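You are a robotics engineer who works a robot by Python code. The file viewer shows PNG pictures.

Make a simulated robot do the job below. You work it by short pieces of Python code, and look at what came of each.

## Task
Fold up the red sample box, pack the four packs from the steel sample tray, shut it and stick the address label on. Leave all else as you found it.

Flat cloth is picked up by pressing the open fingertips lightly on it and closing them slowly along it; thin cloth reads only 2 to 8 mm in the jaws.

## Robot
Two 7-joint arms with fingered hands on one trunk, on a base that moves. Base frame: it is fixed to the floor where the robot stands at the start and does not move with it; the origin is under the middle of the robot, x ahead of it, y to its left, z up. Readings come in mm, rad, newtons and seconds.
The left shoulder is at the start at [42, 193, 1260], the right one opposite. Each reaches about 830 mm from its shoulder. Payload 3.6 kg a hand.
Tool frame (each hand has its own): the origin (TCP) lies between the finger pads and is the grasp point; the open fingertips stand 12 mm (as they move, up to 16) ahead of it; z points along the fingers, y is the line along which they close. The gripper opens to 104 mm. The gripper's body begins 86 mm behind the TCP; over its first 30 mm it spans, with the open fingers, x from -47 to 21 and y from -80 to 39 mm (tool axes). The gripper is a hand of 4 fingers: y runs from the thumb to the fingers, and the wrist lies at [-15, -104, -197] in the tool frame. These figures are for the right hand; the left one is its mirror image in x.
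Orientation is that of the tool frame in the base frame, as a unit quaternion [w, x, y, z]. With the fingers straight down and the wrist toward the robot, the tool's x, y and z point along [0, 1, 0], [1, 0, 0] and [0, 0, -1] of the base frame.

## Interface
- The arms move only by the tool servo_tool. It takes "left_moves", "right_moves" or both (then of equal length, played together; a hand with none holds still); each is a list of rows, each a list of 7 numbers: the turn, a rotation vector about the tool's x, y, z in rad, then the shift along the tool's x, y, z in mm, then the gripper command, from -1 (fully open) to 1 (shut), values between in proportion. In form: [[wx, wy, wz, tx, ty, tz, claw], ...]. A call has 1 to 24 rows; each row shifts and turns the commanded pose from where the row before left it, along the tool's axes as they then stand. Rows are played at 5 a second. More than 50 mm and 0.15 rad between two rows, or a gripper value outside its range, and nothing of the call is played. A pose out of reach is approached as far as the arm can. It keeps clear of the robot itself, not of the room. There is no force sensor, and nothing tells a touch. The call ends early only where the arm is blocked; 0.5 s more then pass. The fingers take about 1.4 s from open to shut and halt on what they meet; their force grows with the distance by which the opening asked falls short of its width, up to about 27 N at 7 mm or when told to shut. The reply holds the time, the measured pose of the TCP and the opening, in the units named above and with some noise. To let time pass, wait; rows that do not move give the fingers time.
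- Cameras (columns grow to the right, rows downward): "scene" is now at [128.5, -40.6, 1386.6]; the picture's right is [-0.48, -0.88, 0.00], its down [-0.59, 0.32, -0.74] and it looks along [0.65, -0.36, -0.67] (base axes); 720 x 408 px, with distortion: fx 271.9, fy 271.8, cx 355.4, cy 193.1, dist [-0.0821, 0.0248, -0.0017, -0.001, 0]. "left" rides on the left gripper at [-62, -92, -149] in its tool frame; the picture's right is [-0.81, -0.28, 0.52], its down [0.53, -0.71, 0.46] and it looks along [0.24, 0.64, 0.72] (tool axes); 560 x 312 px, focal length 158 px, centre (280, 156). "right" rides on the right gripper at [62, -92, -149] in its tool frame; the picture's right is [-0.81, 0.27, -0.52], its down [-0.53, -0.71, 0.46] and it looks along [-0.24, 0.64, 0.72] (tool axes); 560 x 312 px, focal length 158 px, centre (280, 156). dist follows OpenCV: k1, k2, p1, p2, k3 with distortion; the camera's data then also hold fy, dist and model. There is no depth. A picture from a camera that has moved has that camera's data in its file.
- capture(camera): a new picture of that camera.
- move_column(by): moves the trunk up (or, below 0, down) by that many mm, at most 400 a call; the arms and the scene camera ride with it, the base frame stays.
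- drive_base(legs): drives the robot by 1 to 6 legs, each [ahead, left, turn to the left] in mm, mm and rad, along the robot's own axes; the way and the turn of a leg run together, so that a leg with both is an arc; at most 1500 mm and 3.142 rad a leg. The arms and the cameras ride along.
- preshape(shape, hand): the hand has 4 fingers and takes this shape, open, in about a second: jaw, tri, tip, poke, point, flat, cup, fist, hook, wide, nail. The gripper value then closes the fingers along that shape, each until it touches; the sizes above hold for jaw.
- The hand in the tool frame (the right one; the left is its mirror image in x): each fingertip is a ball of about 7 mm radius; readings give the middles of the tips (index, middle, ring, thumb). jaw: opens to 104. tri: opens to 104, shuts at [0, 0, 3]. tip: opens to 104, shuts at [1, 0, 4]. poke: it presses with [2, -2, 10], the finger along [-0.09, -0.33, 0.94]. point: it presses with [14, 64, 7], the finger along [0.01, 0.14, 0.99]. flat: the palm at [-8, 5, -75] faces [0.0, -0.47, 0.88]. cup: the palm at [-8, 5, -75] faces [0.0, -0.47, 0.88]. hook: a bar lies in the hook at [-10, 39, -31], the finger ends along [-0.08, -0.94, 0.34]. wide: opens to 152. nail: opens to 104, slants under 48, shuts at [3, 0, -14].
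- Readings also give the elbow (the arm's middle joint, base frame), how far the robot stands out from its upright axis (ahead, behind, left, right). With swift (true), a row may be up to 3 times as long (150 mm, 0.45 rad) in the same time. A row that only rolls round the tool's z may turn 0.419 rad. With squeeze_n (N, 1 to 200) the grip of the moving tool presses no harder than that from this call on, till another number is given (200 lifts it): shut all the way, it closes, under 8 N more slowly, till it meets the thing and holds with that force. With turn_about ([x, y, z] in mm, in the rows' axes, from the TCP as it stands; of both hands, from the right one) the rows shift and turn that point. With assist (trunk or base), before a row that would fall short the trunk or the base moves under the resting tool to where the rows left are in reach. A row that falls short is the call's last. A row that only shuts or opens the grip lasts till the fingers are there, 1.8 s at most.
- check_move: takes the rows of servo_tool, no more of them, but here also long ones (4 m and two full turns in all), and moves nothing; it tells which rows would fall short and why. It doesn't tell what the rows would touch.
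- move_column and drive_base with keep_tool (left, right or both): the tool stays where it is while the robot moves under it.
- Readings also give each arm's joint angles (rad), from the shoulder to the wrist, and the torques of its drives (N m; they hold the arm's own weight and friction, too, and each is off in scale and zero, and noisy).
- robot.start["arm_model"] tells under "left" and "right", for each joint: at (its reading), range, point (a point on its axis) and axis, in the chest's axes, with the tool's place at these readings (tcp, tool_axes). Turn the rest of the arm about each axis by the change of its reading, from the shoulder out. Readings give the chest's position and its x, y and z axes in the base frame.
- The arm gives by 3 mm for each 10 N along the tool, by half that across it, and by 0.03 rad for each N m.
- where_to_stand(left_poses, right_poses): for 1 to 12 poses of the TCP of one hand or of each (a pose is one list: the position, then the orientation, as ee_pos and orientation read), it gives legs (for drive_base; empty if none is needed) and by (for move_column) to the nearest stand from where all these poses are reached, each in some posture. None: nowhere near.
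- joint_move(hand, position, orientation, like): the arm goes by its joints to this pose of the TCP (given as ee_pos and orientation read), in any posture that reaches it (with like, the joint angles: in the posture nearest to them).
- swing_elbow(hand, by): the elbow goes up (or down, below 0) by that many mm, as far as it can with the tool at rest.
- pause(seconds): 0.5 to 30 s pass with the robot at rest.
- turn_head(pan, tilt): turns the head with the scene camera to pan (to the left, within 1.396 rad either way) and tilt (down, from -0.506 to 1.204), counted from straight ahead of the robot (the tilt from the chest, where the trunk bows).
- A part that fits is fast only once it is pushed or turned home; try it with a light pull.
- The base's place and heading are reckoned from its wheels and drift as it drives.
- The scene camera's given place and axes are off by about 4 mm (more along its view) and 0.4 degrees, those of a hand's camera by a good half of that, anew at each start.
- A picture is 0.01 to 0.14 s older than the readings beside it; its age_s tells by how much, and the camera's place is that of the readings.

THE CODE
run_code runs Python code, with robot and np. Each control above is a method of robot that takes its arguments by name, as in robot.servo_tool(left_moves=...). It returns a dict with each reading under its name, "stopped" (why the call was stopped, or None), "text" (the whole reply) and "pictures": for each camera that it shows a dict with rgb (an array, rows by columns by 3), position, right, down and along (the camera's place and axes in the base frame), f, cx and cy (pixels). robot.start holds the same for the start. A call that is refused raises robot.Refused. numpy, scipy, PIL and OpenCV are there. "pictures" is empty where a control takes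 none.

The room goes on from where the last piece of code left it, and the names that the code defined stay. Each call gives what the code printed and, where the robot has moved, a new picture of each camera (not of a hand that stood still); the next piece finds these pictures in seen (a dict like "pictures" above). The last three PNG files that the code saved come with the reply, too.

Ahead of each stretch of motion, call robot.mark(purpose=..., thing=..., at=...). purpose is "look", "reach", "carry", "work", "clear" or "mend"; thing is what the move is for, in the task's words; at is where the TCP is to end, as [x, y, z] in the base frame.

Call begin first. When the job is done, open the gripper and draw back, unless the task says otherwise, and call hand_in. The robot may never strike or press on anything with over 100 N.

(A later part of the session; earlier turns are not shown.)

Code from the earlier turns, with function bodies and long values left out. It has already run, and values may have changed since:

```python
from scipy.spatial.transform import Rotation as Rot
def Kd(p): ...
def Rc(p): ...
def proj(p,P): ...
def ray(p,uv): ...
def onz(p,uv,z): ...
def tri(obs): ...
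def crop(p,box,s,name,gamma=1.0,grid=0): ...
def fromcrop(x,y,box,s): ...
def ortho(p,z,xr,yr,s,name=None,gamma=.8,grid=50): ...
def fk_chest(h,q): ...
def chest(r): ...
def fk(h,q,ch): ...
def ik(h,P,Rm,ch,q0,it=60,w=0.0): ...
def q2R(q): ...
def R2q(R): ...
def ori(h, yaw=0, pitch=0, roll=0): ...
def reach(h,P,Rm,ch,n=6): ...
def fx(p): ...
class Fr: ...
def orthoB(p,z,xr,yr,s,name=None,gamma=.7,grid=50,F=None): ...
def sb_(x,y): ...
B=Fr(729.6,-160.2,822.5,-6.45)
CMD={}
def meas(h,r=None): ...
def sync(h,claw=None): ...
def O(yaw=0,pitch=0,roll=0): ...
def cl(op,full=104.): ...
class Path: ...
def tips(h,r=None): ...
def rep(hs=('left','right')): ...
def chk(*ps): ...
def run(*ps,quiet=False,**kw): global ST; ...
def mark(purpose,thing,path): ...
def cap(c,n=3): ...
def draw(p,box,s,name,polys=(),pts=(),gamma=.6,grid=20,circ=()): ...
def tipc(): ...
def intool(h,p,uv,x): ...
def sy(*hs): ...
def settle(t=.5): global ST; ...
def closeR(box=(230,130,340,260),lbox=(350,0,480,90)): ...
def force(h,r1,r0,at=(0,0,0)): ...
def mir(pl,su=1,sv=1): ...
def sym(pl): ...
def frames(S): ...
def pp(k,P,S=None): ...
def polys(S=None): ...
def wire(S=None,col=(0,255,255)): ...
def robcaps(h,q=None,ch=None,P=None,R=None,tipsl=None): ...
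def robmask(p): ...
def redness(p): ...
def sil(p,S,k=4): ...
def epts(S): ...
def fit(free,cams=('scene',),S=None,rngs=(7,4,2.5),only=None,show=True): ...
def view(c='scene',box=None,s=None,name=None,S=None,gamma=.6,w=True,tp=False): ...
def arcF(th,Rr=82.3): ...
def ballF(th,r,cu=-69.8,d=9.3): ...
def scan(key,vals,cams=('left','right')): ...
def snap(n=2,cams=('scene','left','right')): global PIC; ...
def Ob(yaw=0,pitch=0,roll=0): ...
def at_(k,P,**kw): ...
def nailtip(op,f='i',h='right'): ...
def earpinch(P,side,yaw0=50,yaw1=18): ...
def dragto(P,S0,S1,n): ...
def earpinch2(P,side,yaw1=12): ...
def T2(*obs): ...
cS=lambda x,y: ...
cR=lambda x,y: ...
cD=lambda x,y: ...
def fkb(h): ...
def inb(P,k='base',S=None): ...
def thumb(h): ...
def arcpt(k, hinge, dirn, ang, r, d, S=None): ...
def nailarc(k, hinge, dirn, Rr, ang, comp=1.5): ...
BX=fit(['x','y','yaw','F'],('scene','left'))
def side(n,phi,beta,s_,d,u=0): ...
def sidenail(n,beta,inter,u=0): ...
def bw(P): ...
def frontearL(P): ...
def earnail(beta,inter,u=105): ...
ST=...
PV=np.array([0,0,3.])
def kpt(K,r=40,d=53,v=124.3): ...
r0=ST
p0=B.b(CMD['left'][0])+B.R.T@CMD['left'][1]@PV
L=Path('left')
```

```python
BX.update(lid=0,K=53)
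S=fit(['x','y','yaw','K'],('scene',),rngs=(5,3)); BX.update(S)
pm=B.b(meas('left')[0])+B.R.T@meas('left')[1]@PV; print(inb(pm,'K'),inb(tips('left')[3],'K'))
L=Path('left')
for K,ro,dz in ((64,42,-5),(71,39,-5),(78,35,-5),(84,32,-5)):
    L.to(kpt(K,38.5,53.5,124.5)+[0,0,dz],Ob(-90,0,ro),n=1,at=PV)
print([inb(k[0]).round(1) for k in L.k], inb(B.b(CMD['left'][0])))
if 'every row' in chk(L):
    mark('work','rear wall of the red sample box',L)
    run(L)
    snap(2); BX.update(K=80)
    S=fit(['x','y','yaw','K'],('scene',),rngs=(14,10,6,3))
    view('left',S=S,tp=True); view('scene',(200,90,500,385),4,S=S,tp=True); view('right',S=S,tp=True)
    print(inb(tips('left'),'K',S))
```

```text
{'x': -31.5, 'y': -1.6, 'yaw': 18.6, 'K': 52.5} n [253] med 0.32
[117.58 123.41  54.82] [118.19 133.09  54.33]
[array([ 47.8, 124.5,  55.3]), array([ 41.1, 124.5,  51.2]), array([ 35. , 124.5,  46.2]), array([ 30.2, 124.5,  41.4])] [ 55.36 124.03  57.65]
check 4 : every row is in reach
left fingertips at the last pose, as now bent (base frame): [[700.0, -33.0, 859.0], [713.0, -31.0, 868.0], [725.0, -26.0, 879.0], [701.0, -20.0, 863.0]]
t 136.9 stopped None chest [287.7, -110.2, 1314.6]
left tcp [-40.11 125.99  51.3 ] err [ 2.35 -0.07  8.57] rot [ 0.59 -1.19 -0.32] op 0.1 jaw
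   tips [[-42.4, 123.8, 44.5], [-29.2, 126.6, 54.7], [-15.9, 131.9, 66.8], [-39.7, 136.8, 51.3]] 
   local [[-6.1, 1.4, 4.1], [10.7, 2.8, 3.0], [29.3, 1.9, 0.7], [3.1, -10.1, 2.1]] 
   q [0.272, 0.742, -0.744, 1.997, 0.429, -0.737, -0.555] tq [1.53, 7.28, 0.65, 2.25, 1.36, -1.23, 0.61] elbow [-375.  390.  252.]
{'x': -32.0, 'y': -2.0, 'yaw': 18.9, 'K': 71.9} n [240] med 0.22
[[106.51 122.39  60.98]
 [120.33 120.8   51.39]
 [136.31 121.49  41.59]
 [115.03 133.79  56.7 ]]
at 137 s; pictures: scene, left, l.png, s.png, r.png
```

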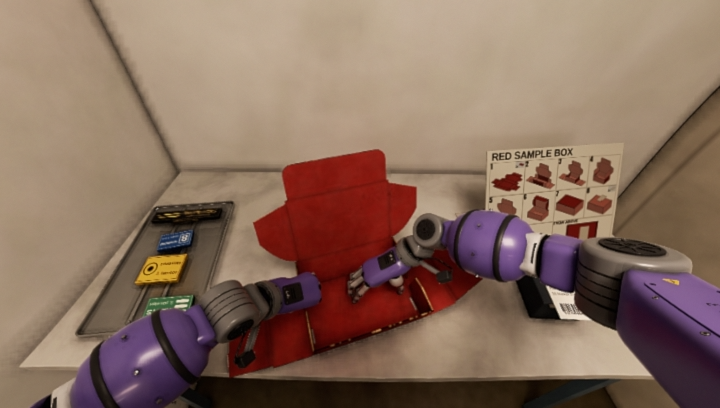

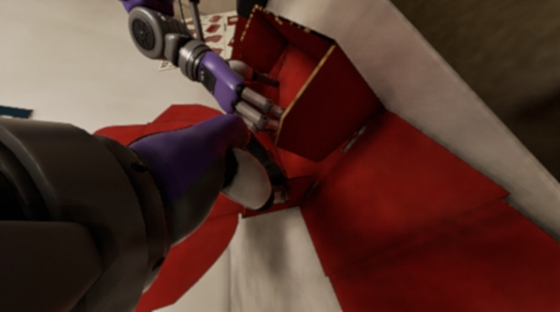

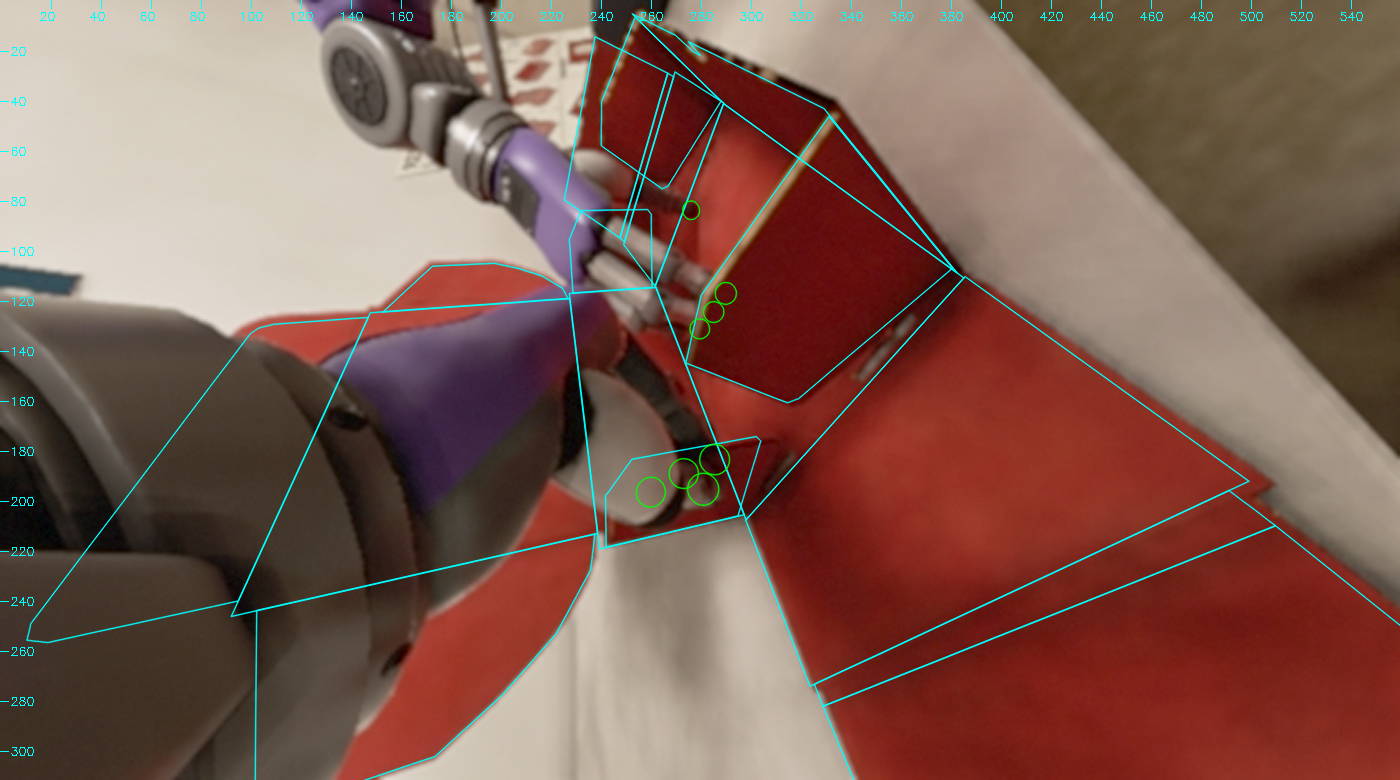

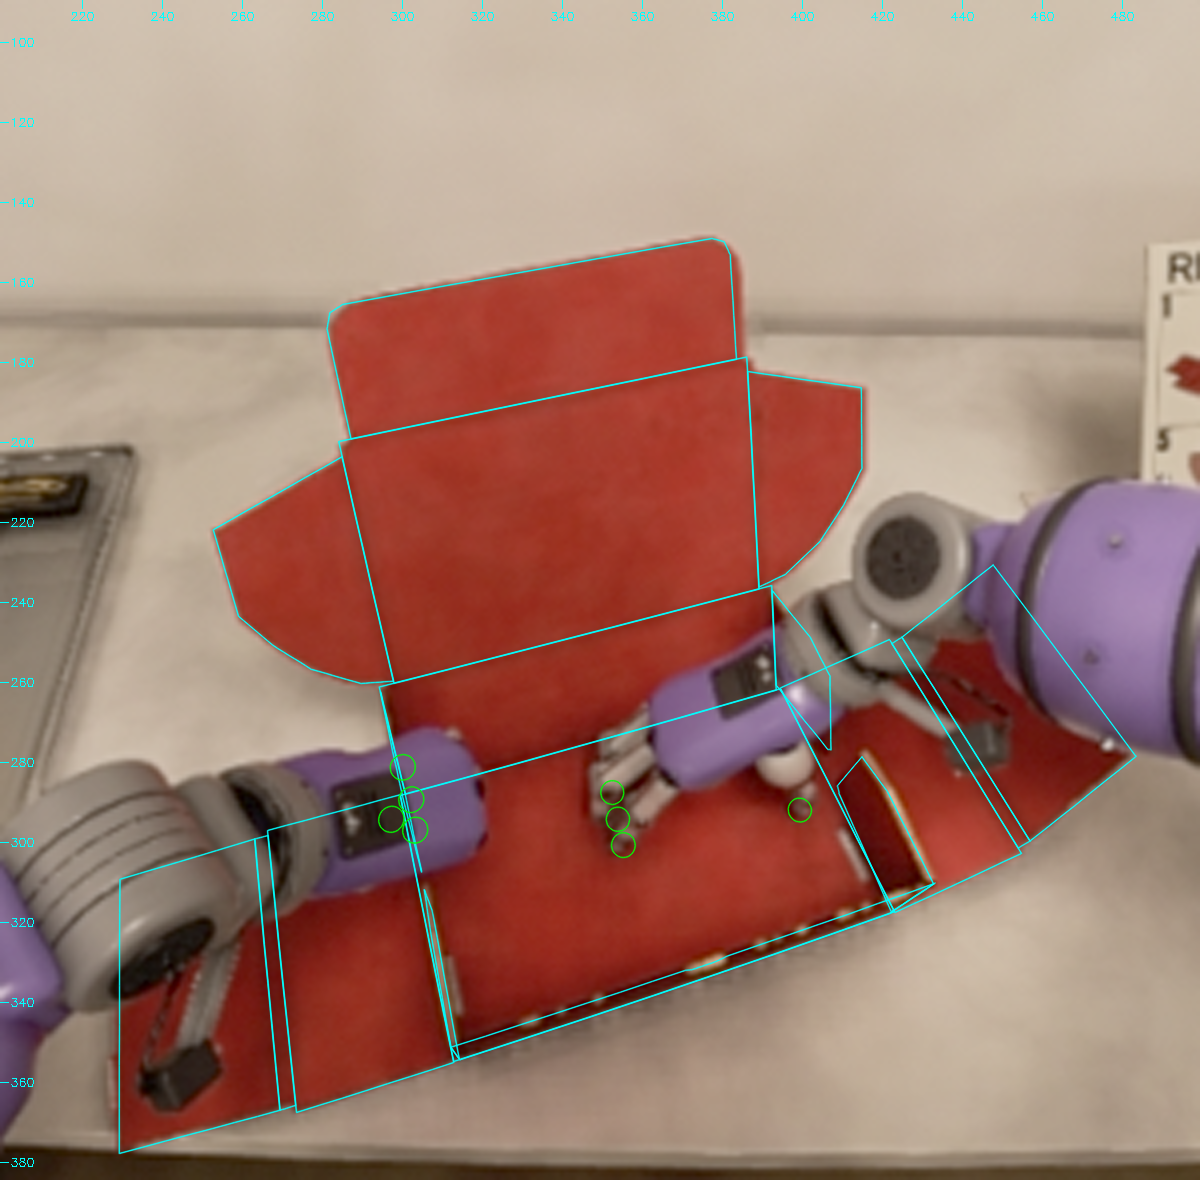

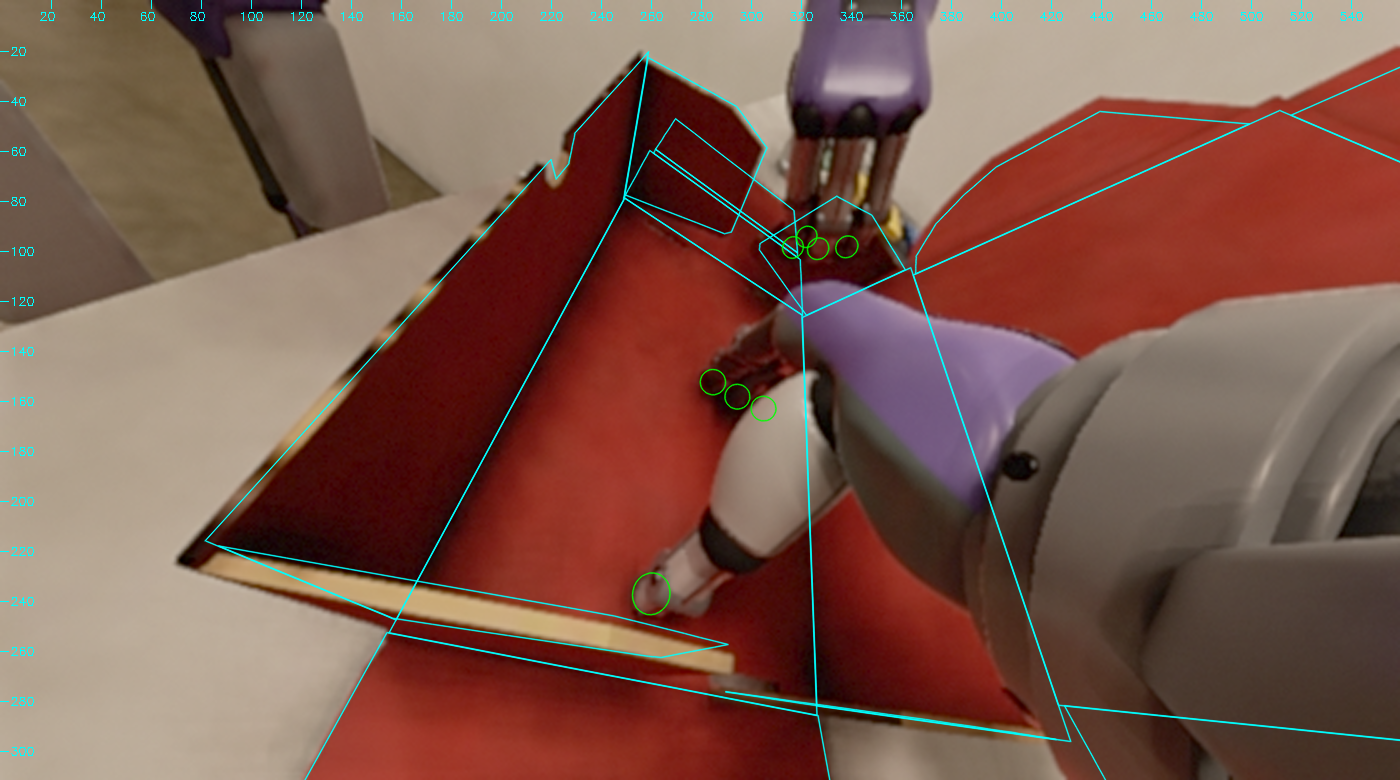

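```python
BX.update(S)
L=Path('left')
for K,ro,dz in ((78,32,-9),(83,31,-9.5),(87.5,30,-10)):
    L.to(kpt(K,33.5,56.5,124.5)+[0,0,dz],Ob(-90,0,ro),n=1,at=PV)
L.wait(1)
print([inb(k[0]).round(1) for k in L.k], inb(B.b(CMD['left'][0])))
if 'every row' in chk(L):
    mark('work','rear wall of the red sample box',L)
    run(L)
    snap(2); BX.update(K=85)
    S=fit(['x','y','yaw','K'],('scene',),rngs=(10,6,3))
    view('left',S=S,tp=True); view('scene',(200,90,500,385),4,S=S,tp=True); view('right',S=S,tp=True)
    print(inb(tips('left'),'K',S))
```

```text
[array([ 31.1, 124.5,  38.1]), array([ 27.5, 124.5,  33.2]), array([ 24.5, 124.5,  28.5]), array([ 24.5, 124.5,  28.5])] [ 31.64 124.56  41.43]
check 4 : every row is in reach
left fingertips at the last pose, as now bent (base frame): [[692.0, -35.0, 846.0], [706.0, -32.0, 855.0], [719.0, -28.0, 867.0], [696.0, -21.0, 852.0]]
t 138.2 stopped None chest [287.2, -110.4, 1314.6]
left tcp [-48.58 119.9   39.9 ] err [ 0.6  -3.79 10.07] rot [ 0.16 -1.13 -0.61] op 0.1 jaw
   tips [[-51.1, 117.6, 33.2], [-37.5, 120.6, 42.9], [-26.0, 125.3, 53.6], [-49.6, 128.7, 38.7]] 
   local [[-6.1, 1.4, 4.1], [10.7, 2.8, 3.0], [26.9, 2.0, 0.2], [0.9, -8.7, 1.9]] 
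   q [0.265, 0.731, -0.756, 1.976, 0.442, -0.73, -0.552] tq [3.08, 8.94, 2.12, 1.1, 0.67, -1.25, 0.42] elbow [-375.  387.  251.]
{'x': -31.7, 'y': -2.4, 'yaw': 19.0, 'K': 86.0} n [231] med 0.27
[[108.66 119.78  62.47]
 [119.23 118.26  49.38]
 [130.83 118.96  37.73]
 [114.46 129.85  57.89]]
at 138 s; pictures: scene, left, l.png, s.png, r.png
```

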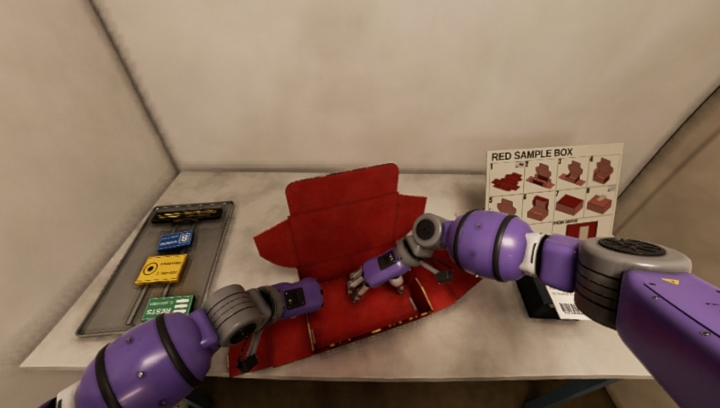

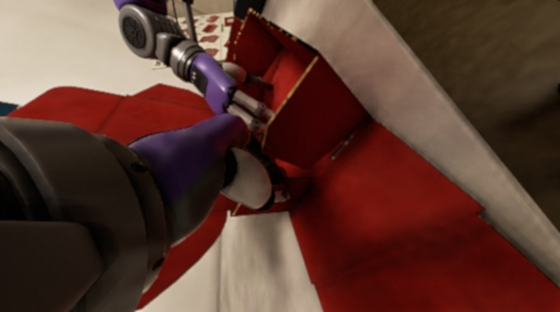

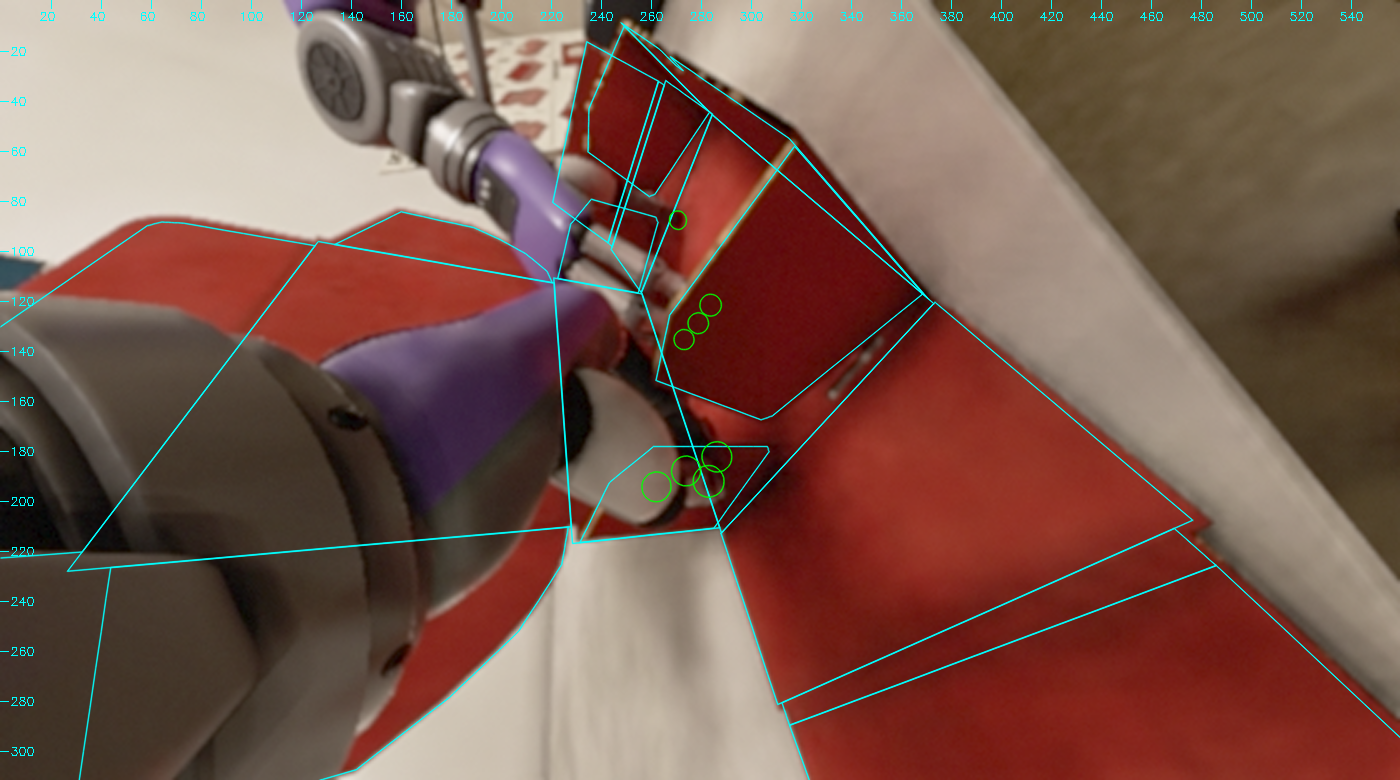

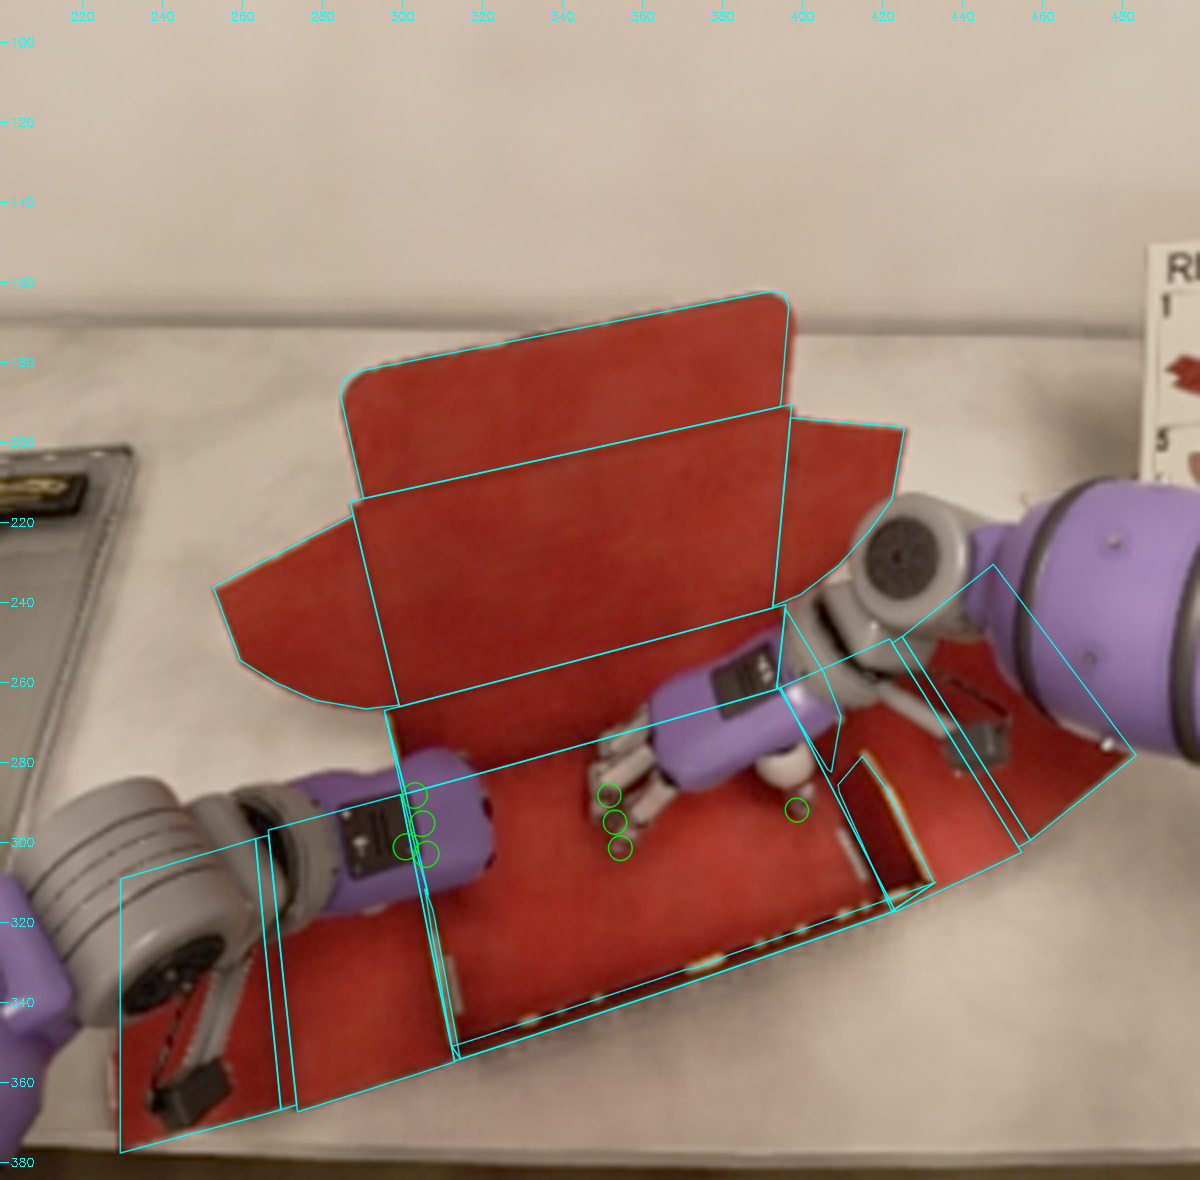

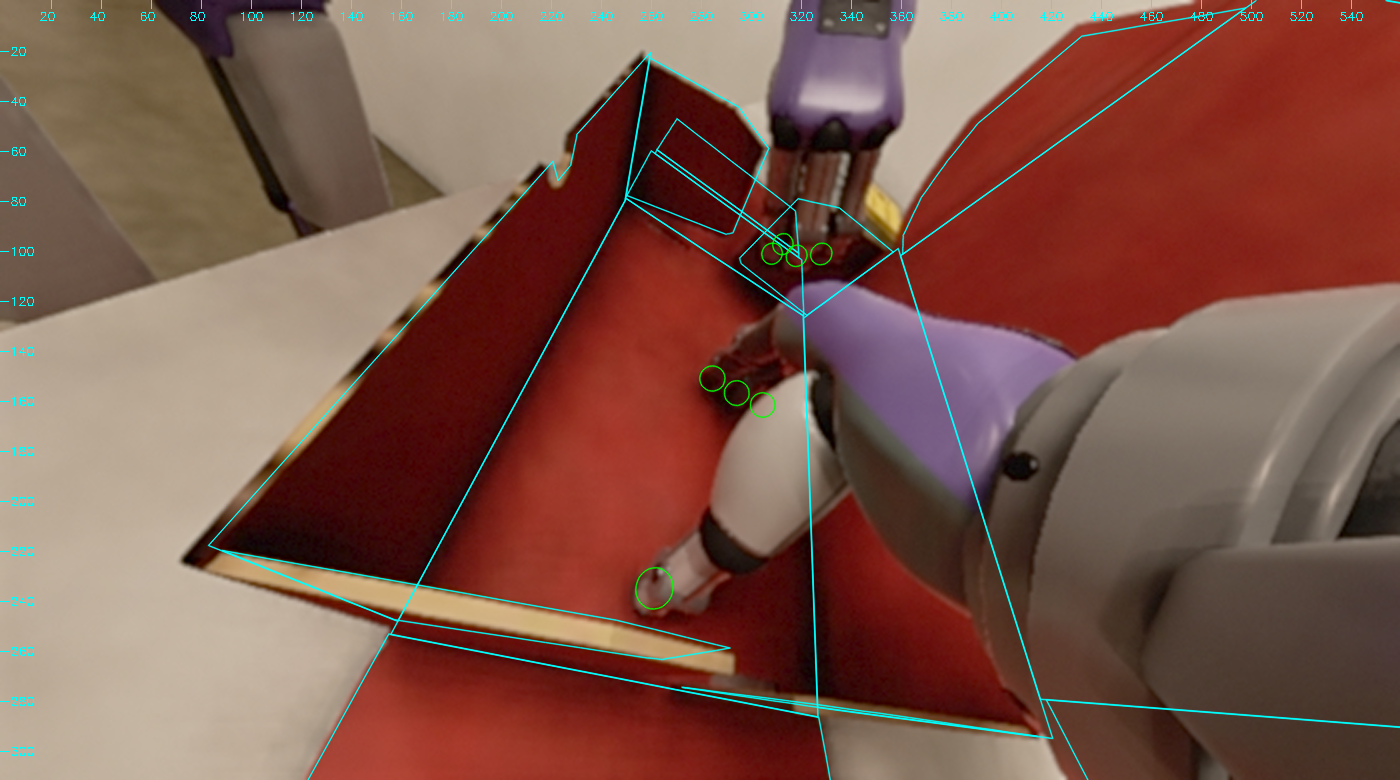

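```python
BX.update(S)
piv=tips('right')[3].copy(); piv[2]=0; print(piv)
L=Path('left'); R=Path('right'); R.by((0,0,5.5),n=1)
p0,R0_=L.p.copy(),L.R.copy()
for a in (1,3.5,7,10.5,14,16.5,17.5):
    Rz=Rot.from_euler('z',-a,degrees=True).as_matrix()
    L.to(piv+Rz@(p0-piv)+[0,0,-1],Rz@R0_,n=1)
if 'every row' in chk(L,R):
    mark('mend','red sample box, turned back square on the table',L)
    run(L,R)
    Rz=Rot.from_euler('z',-16,degrees=True).as_matrix(); c=piv+Rz@(np.array([BX['x'],BX['y'],0])-piv)
    snap(2); BX.update(x=c[0],y=c[1],yaw=BX['yaw']-16)
    S=fit(['x','y','yaw','K'],('scene',),rngs=(14,10,6,3))
    view('left',S=S,tp=True); view('scene',(200,90,500,385),4,S=S,tp=True); view('right',S=S,tp=True)
    print(inb(tips('left'),'K',S))
```

```text
[ -5.63 -98.85   0.  ]
check 7 : every row is in reach
left fingertips at the last pose, as now bent (base frame): [[760.0, -39.0, 845.0], [774.0, -41.0, 853.0], [787.0, -41.0, 865.0], [766.0, -28.0, 850.0]]
right fingertips at the last pose, as now bent (base frame): [[698.0, -151.0, 824.0], [715.0, -150.0, 824.0], [731.0, -148.0, 828.0], [712.0, -261.0, 824.0]]
t 140.3 stopped None chest [287.9, -110.0, 1314.6]
left tcp [ 16.41 124.53  35.4 ] err [-3.34 -1.96  6.57] rot [-0.31  0.04 -0.04] op 0.1 jaw
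   tips [[14.2, 119.5, 27.1], [26.5, 122.2, 37.8], [39.1, 125.1, 49.9], [14.7, 131.5, 31.9]] 
   local [[-6.2, 4.9, 6.0], [9.9, 2.6, 2.9], [26.9, 0.1, -1.2], [-3.1, -7.0, 2.2]] 
   q [0.661, 0.771, -1.021, 1.642, 1.182, -0.595, -1.19] tq [11.41, 9.3, 4.19, 1.21, -0.84, 0.39, 0.17] elbow [-293.  394.  290.]
right tcp [-14.98 -45.57  11.8 ] err [1.32 2.07 8.3 ] rot [ 0.23 -0.58  0.03] op 86.5 jaw
   tips [[-29.9, 7.2, 9.1], [-14.8, 8.5, 8.9], [2.4, 14.3, 13.0], [-6.5, -95.5, 8.9]] 
   local [[5.6, 54.5, 3.7], [-9.5, 53.2, 4.0], [-27.5, 56.0, 0.2], [0.4, -50.7, 1.9]] 
   q [1.155, 0.525, -1.623, 1.236, 1.934, -0.815, -1.353] tq [5.84, 2.94, 0.09, 1.04, -0.49, -0.92, 0.16] elbow [-173. -320.  340.]
{'x': -2.6, 'y': 11.1, 'yaw': 3.8, 'K': 89.7} n [223] med 0.25
[[106.56 107.09  57.26]
 [117.33 108.92  44.82]
 [129.42 110.95  32.1 ]
 [111.35 118.97  55.99]]
at 141 s; pictures: scene, right, left, l.png, s.png, r.png
```

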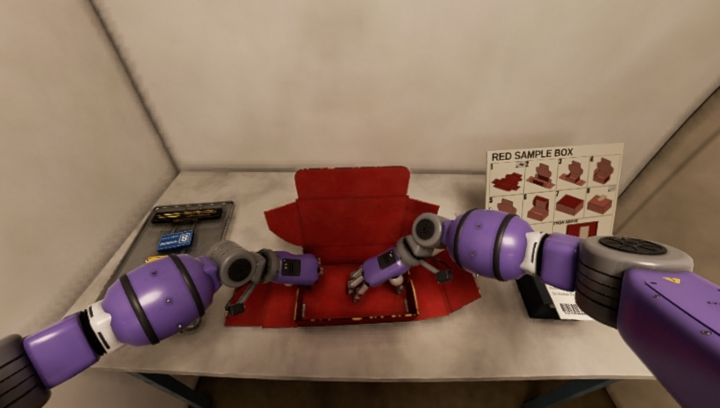

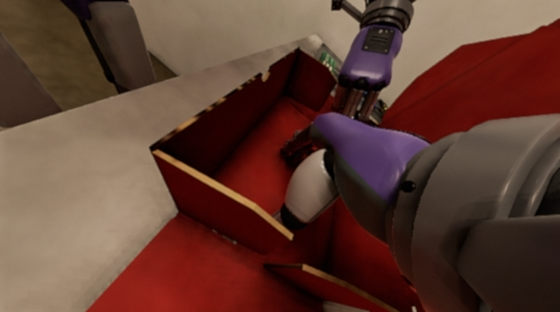

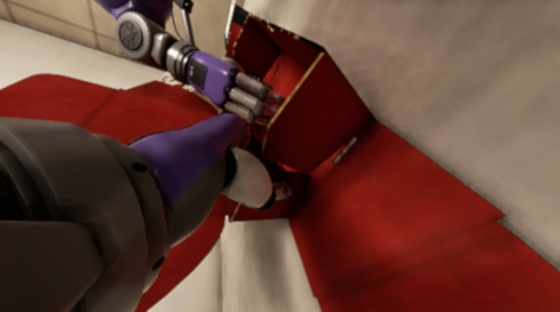

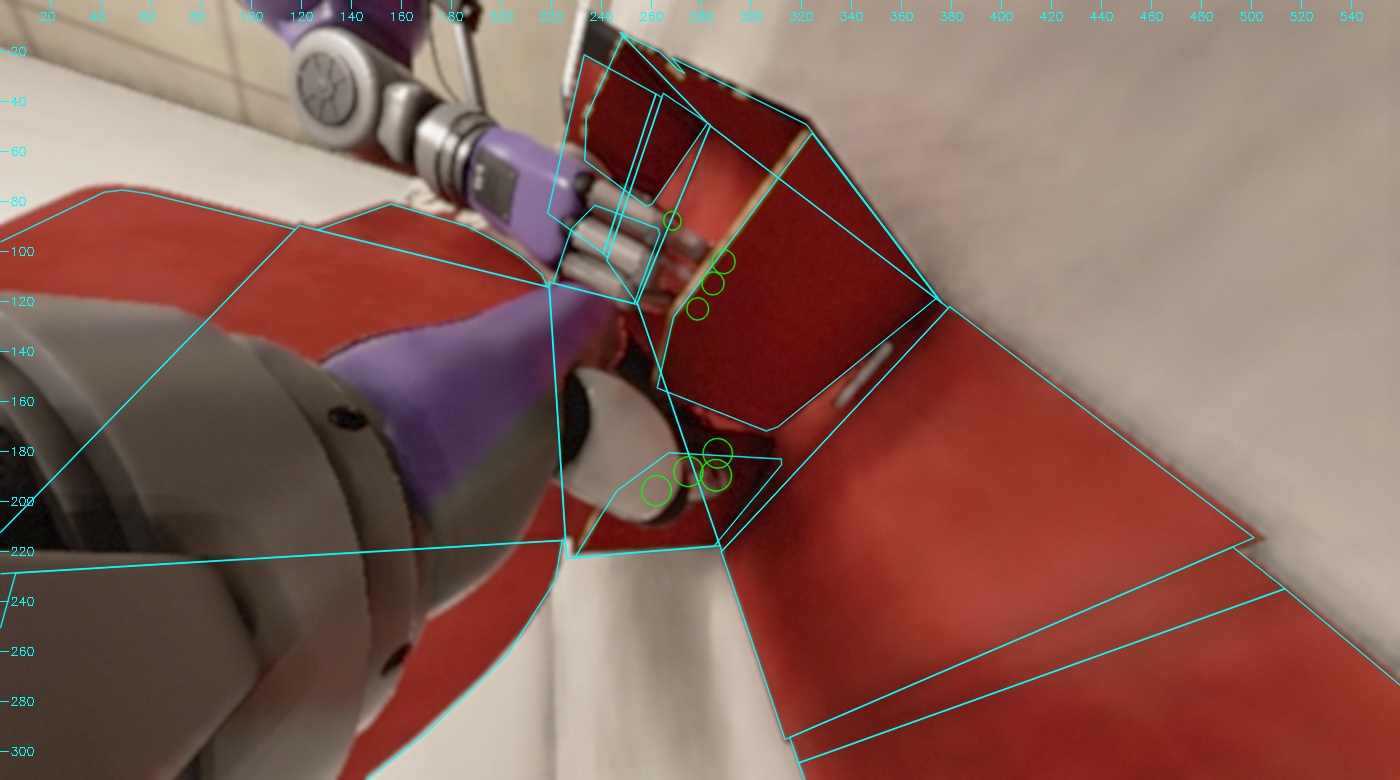

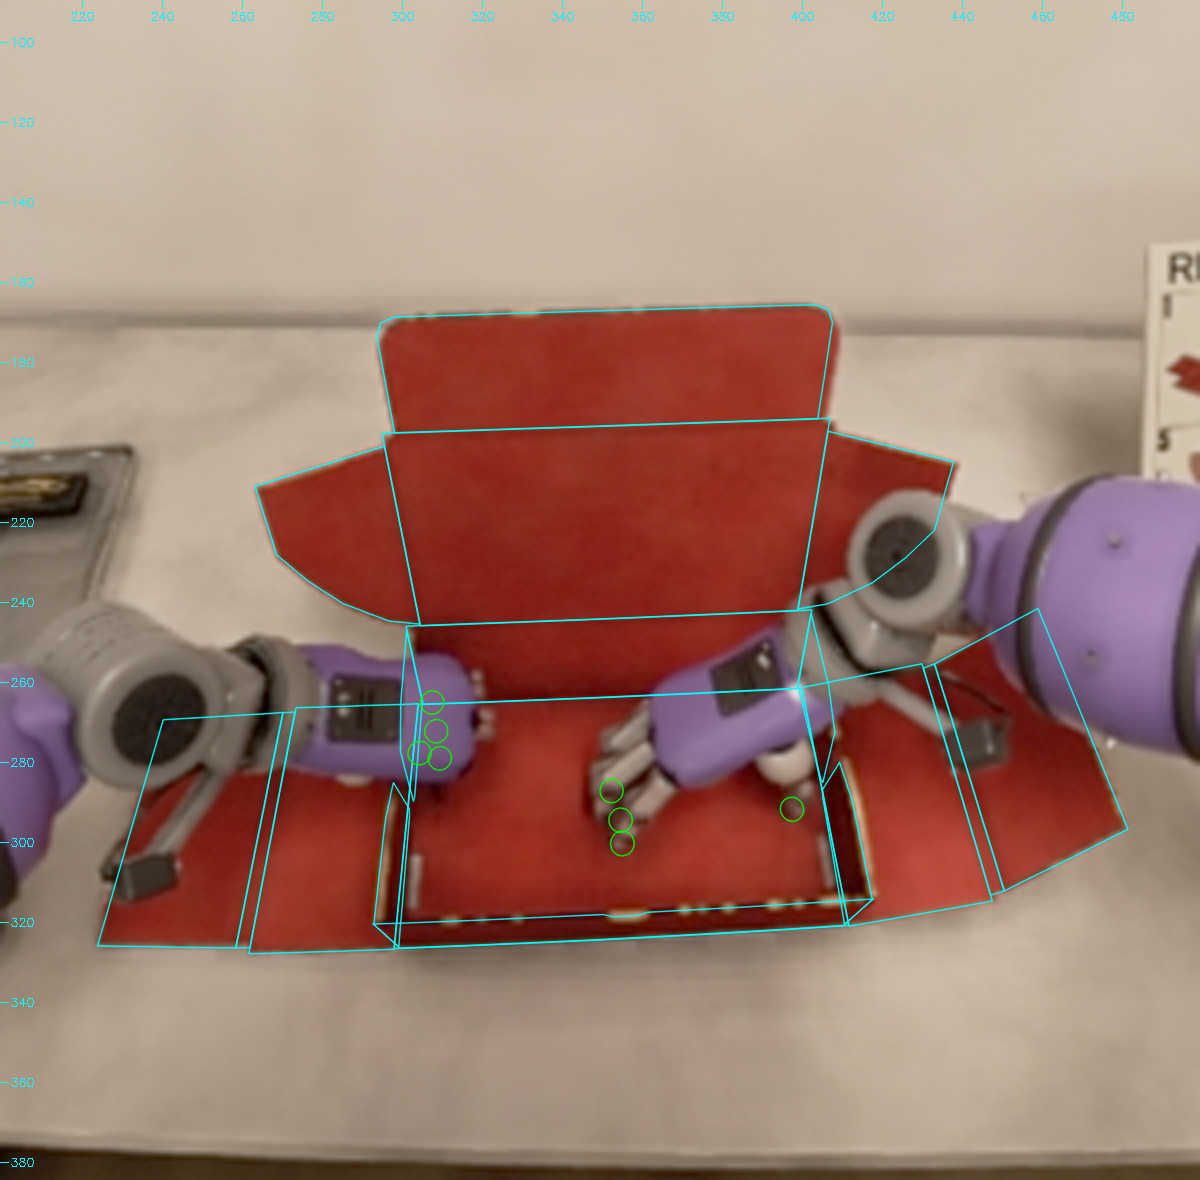

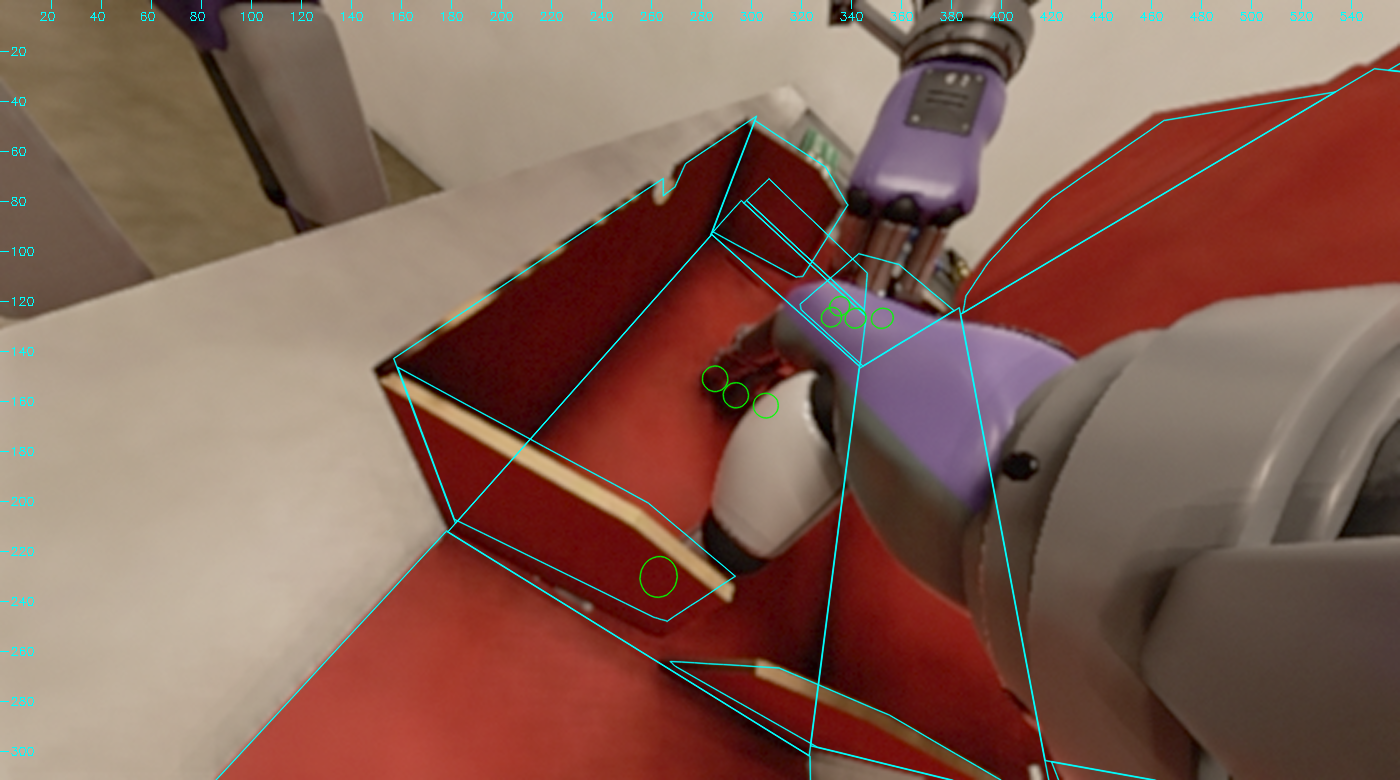

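```python
BX.update(S); print(np.array(robot.start['arm_model']['right']['range']).round(2).tolist())
def jawpose(n,F,T,u=-11,hd=90):
    # F,T: (|v|,z) of the finger and thumb centres, in the blank's frame; n: side
    sg=1 if n=='L' else -1; F=np.array(F,float);T=np.array(T,float)
    pit=np.degrees(np.arctan2(F[1]-T[1],T[0]-F[0])); Rm=Ob(-sg*hd,pit); m=(F+T)/2
    return bw((u,sg*m[0],m[1]))-Rm@np.array([0,0,3.3]),Rm,cl(np.linalg.norm(F-T)-14.5)
def FT(F,dist=66,pit=25): return F,(F[0]+dist*np.cos(np.radians(pit)),F[1]-dist*np.sin(np.radians(pit)))
def spt(phi,beta,s_,d):
    q=inb(side('R',phi,beta,s_,d)); return np.array([-q[1],q[2]])
for a in ((14,33,79,0),(28,62,79,0),(28,62,12,9),(42,62,14,10),(56,58,14,9),(70,55,14,9),(82,55,15,9),(90,58,18,8.5),(90,72,30,8.3),(90,90,43,8.3),(90,110,52,8.3),(90,130,55,8.3),(90,150,55,8.3),(90,165,55,8.3),(90,180,55,8.3)): print(a,spt(*a).round(1))
L=Path('left'); R=Path('right')
L.by((-3,6,4.5),n=2)
R.wait(1).by((0,6,30),n=1).by((0,0,42),R=Ob(94,3),n=1).by((0,-10,34),R=Ob(92,7),c=cl(80),n=1)
R.to(*jawpose('R',*FT((150,135),75,14),hd=88),n=3).to(*jawpose('R',*FT((270,125),66,22),hd=85),n=3).to(*jawpose('R',*FT((298,98),66,25),hd=85),n=1).to(*jawpose('R',*FT((296,62),66,25),hd=85),n=2)
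R.smooth(1,3)
for kk in R.k: print(inb(kk[0]).round(),end=' ')
t=chk(L,R)
```

```text
[[-1.15, 2.97], [-0.4, 2.57], [-2.57, 2.57], [0.03, 2.51], [-2.86, 2.86], [-2.01, 2.01], [-3.0, 3.0]]
(14, 33, 79, 0) [268.4  81.6]
(28, 62, 79, 0) [204.6 124.1]
(28, 62, 12, 9) [213.6  57.1]
(42, 62, 14, 10) [197.7  78.2]
(56, 58, 14, 9) [177.3  92. ]
(70, 55, 14, 9) [154.7 101.1]
(82, 55, 15, 9) [132.3 105.1]
(90, 58, 18, 8.5) [113.9 105.2]
(90, 72, 30, 8.3) [ 97.8 105.1]
(90, 90, 43, 8.3) [79.8 95.5]
(90, 110, 52, 8.3) [70.2 76.1]
(90, 130, 55, 8.3) [73.8 55.9]
(90, 150, 55, 8.3) [86.1 40.1]
(90, 165, 55, 8.3) [98.3 31.6]
(90, 180, 55, 8.3) [112.2  26.5]
[-18. -58.   2.] [-17. -52.  32.] [-17. -52.  74.] [-17. -70. 101.] [ -16. -104.  115.] [ -13. -145.  122.] [ -12. -186.  126.] [ -11. -225.  125.] [ -11. -264.  120.] [ -11. -299.  110.] [ -11. -322.   90.] [ -11. -328.   69.] [ -11. -327.   51.] check 13 : right hand would fall short: row 12, 13 (row 12: the arm is stretched; short by 3.0 mm and 0.0 rad; the last pose is in reach with the trunk moved by -100.0 mm; with assist the robot looks for a place from which the rows are in reach)
left fingertips at the last pose, as now bent (base frame): [[758.0, -36.0, 848.0], [771.0, -35.0, 858.0], [784.0, -34.0, 870.0], [761.0, -24.0, 853.0]]
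right fingertips at the last pose, as now bent (base frame): [[702.0, -423.0, 895.0], [719.0, -425.0, 896.0], [735.0, -428.0, 900.0], [694.0, -519.0, 851.0]]
at 143 s; pictures: scene, right
```

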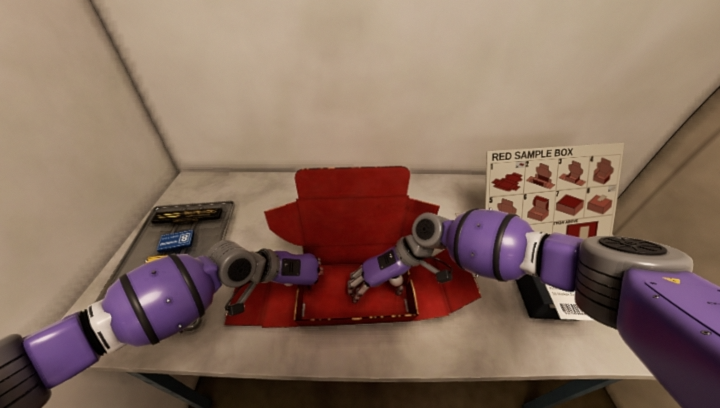

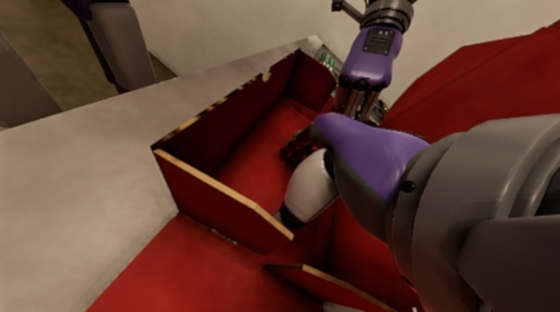

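```python
def jt(k,h='right'):
    p,Rm,c=k; op=(1-c)*52; s=1 if h=='right' else -1
    return inb(p+Rm@np.array([-11*s,op/2+7,4])),inb(p+Rm@np.array([0,-op/2-7.5,2.5]))
L=Path('left'); R=Path('right')
L.by((-3,6,4.5),n=2)
R.wait(1).by((0,6,32),n=1).by((0,0,45),R=Ob(93,2),n=1).by((0,-12,38),R=Ob(89,3),c=cl(88),n=1)
R.to(*jawpose('R',*FT((140,128),92,7),hd=80),n=3).to(*jawpose('R',*FT((262,120),84,11),hd=73),n=3).to(*jawpose('R',*FT((296,96),84,12),hd=72),n=1).to(*jawpose('R',*FT((296,62),84,12),hd=72),n=2)
R.smooth(1,3)
for kk in R.k: print(np.round(jt(kk)).tolist())
t=chk(L,R)
if 'every row' in t:
    mark('reach','right side wall of the red sample box',R)
    run(L,R)
    snap(2); BX.update(K=88)
    S=fit(['x','y','yaw','K','sR','iR'],('scene',),rngs=(6,4,3))
    view('left',S=S,tp=True); view('scene',(220,130,560,385),4,S=S,tp=True); view('right',S=S,tp=True)
```

```text
[[-13.0, -2.0, -1.0], [-12.0, -113.0, -1.0]]
[[-12.0, 4.0, 31.0], [-11.0, -107.0, 31.0]]
[[-9.0, 4.0, 77.0], [-14.0, -107.0, 75.0]]
[[-5.0, -20.0, 107.0], [-18.0, -122.0, 103.0]]
[[-1.0, -56.0, 120.0], [-19.0, -154.0, 114.0]]
[[3.0, -99.0, 124.0], [-19.0, -192.0, 116.0]]
[[7.0, -142.0, 126.0], [-20.0, -231.0, 116.0]]
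[[9.0, -184.0, 125.0], [-21.0, -268.0, 113.0]]
[[10.0, -226.0, 122.0], [-22.0, -306.0, 109.0]]
[[12.0, -266.0, 114.0], [-23.0, -342.0, 99.0]]
[[12.0, -293.0, 97.0], [-24.0, -368.0, 81.0]]
[[12.0, -302.0, 78.0], [-24.0, -377.0, 62.0]]
[[12.0, -302.0, 61.0], [-24.0, -377.0, 45.0]]
check 13 : every row is in reach
left fingertips at the last pose, as now bent (base frame): [[758.0, -36.0, 848.0], [771.0, -35.0, 858.0], [784.0, -34.0, 870.0], [761.0, -24.0, 853.0]]
right fingertips at the last pose, as now bent (base frame): [[714.0, -432.0, 889.0], [730.0, -437.0, 889.0], [745.0, -444.0, 893.0], [682.0, -531.0, 868.0]]
t 145.7 stopped None chest [288.2, -111.2, 1314.4]
left tcp [ 14.9 130.8  38.2] err [-1.86 -1.69  4.87] rot [-0.19 -0.06 -0.01] op 0.1 jaw
   tips [[12.4, 127.4, 30.7], [24.3, 127.1, 40.6], [38.2, 130.0, 50.6], [14.5, 138.6, 36.0]] 
   local [[-6.0, 3.3, 5.2], [9.3, 3.9, 2.6], [26.4, 1.4, 0.9], [-1.3, -7.8, 1.8]] 
   q [0.66, 0.791, -1.018, 1.653, 1.201, -0.593, -1.206] tq [10.19, 8.48, 3.56, 2.41, 0.12, 0.08, 0.2] elbow [-298.  400.  293.]
right tcp [   8.52 -327.31   60.  ] err [-0.   -0.68  2.2 ] rot [ 0.12 -0.26 -0.1 ] op 70.2 jaw
   tips [[12.7, -285.1, 64.6], [29.5, -289.5, 64.8], [44.9, -293.0, 68.2], [-1.6, -366.8, 48.1]] 
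   local [[6.4, 42.0, 4.3], [-11.0, 41.9, 4.2], [-26.8, 43.0, 1.0], [0.1, -42.4, 3.0]] 
   q [1.023, 1.005, -1.374, 0.986, 2.471, -1.077, -1.845] tq [9.08, 9.96, 3.58, 1.14, 0.62, -0.21, 0.21] elbow [-261. -438.  376.]
{'x': -2.5, 'y': 10.9, 'yaw': 3.7, 'K': 87.7, 'sR': 15.4, 'iR': 17.6} n [291] med 0.31
at 146 s; pictures: scene, right, left, l.png, s.png, r.png
```

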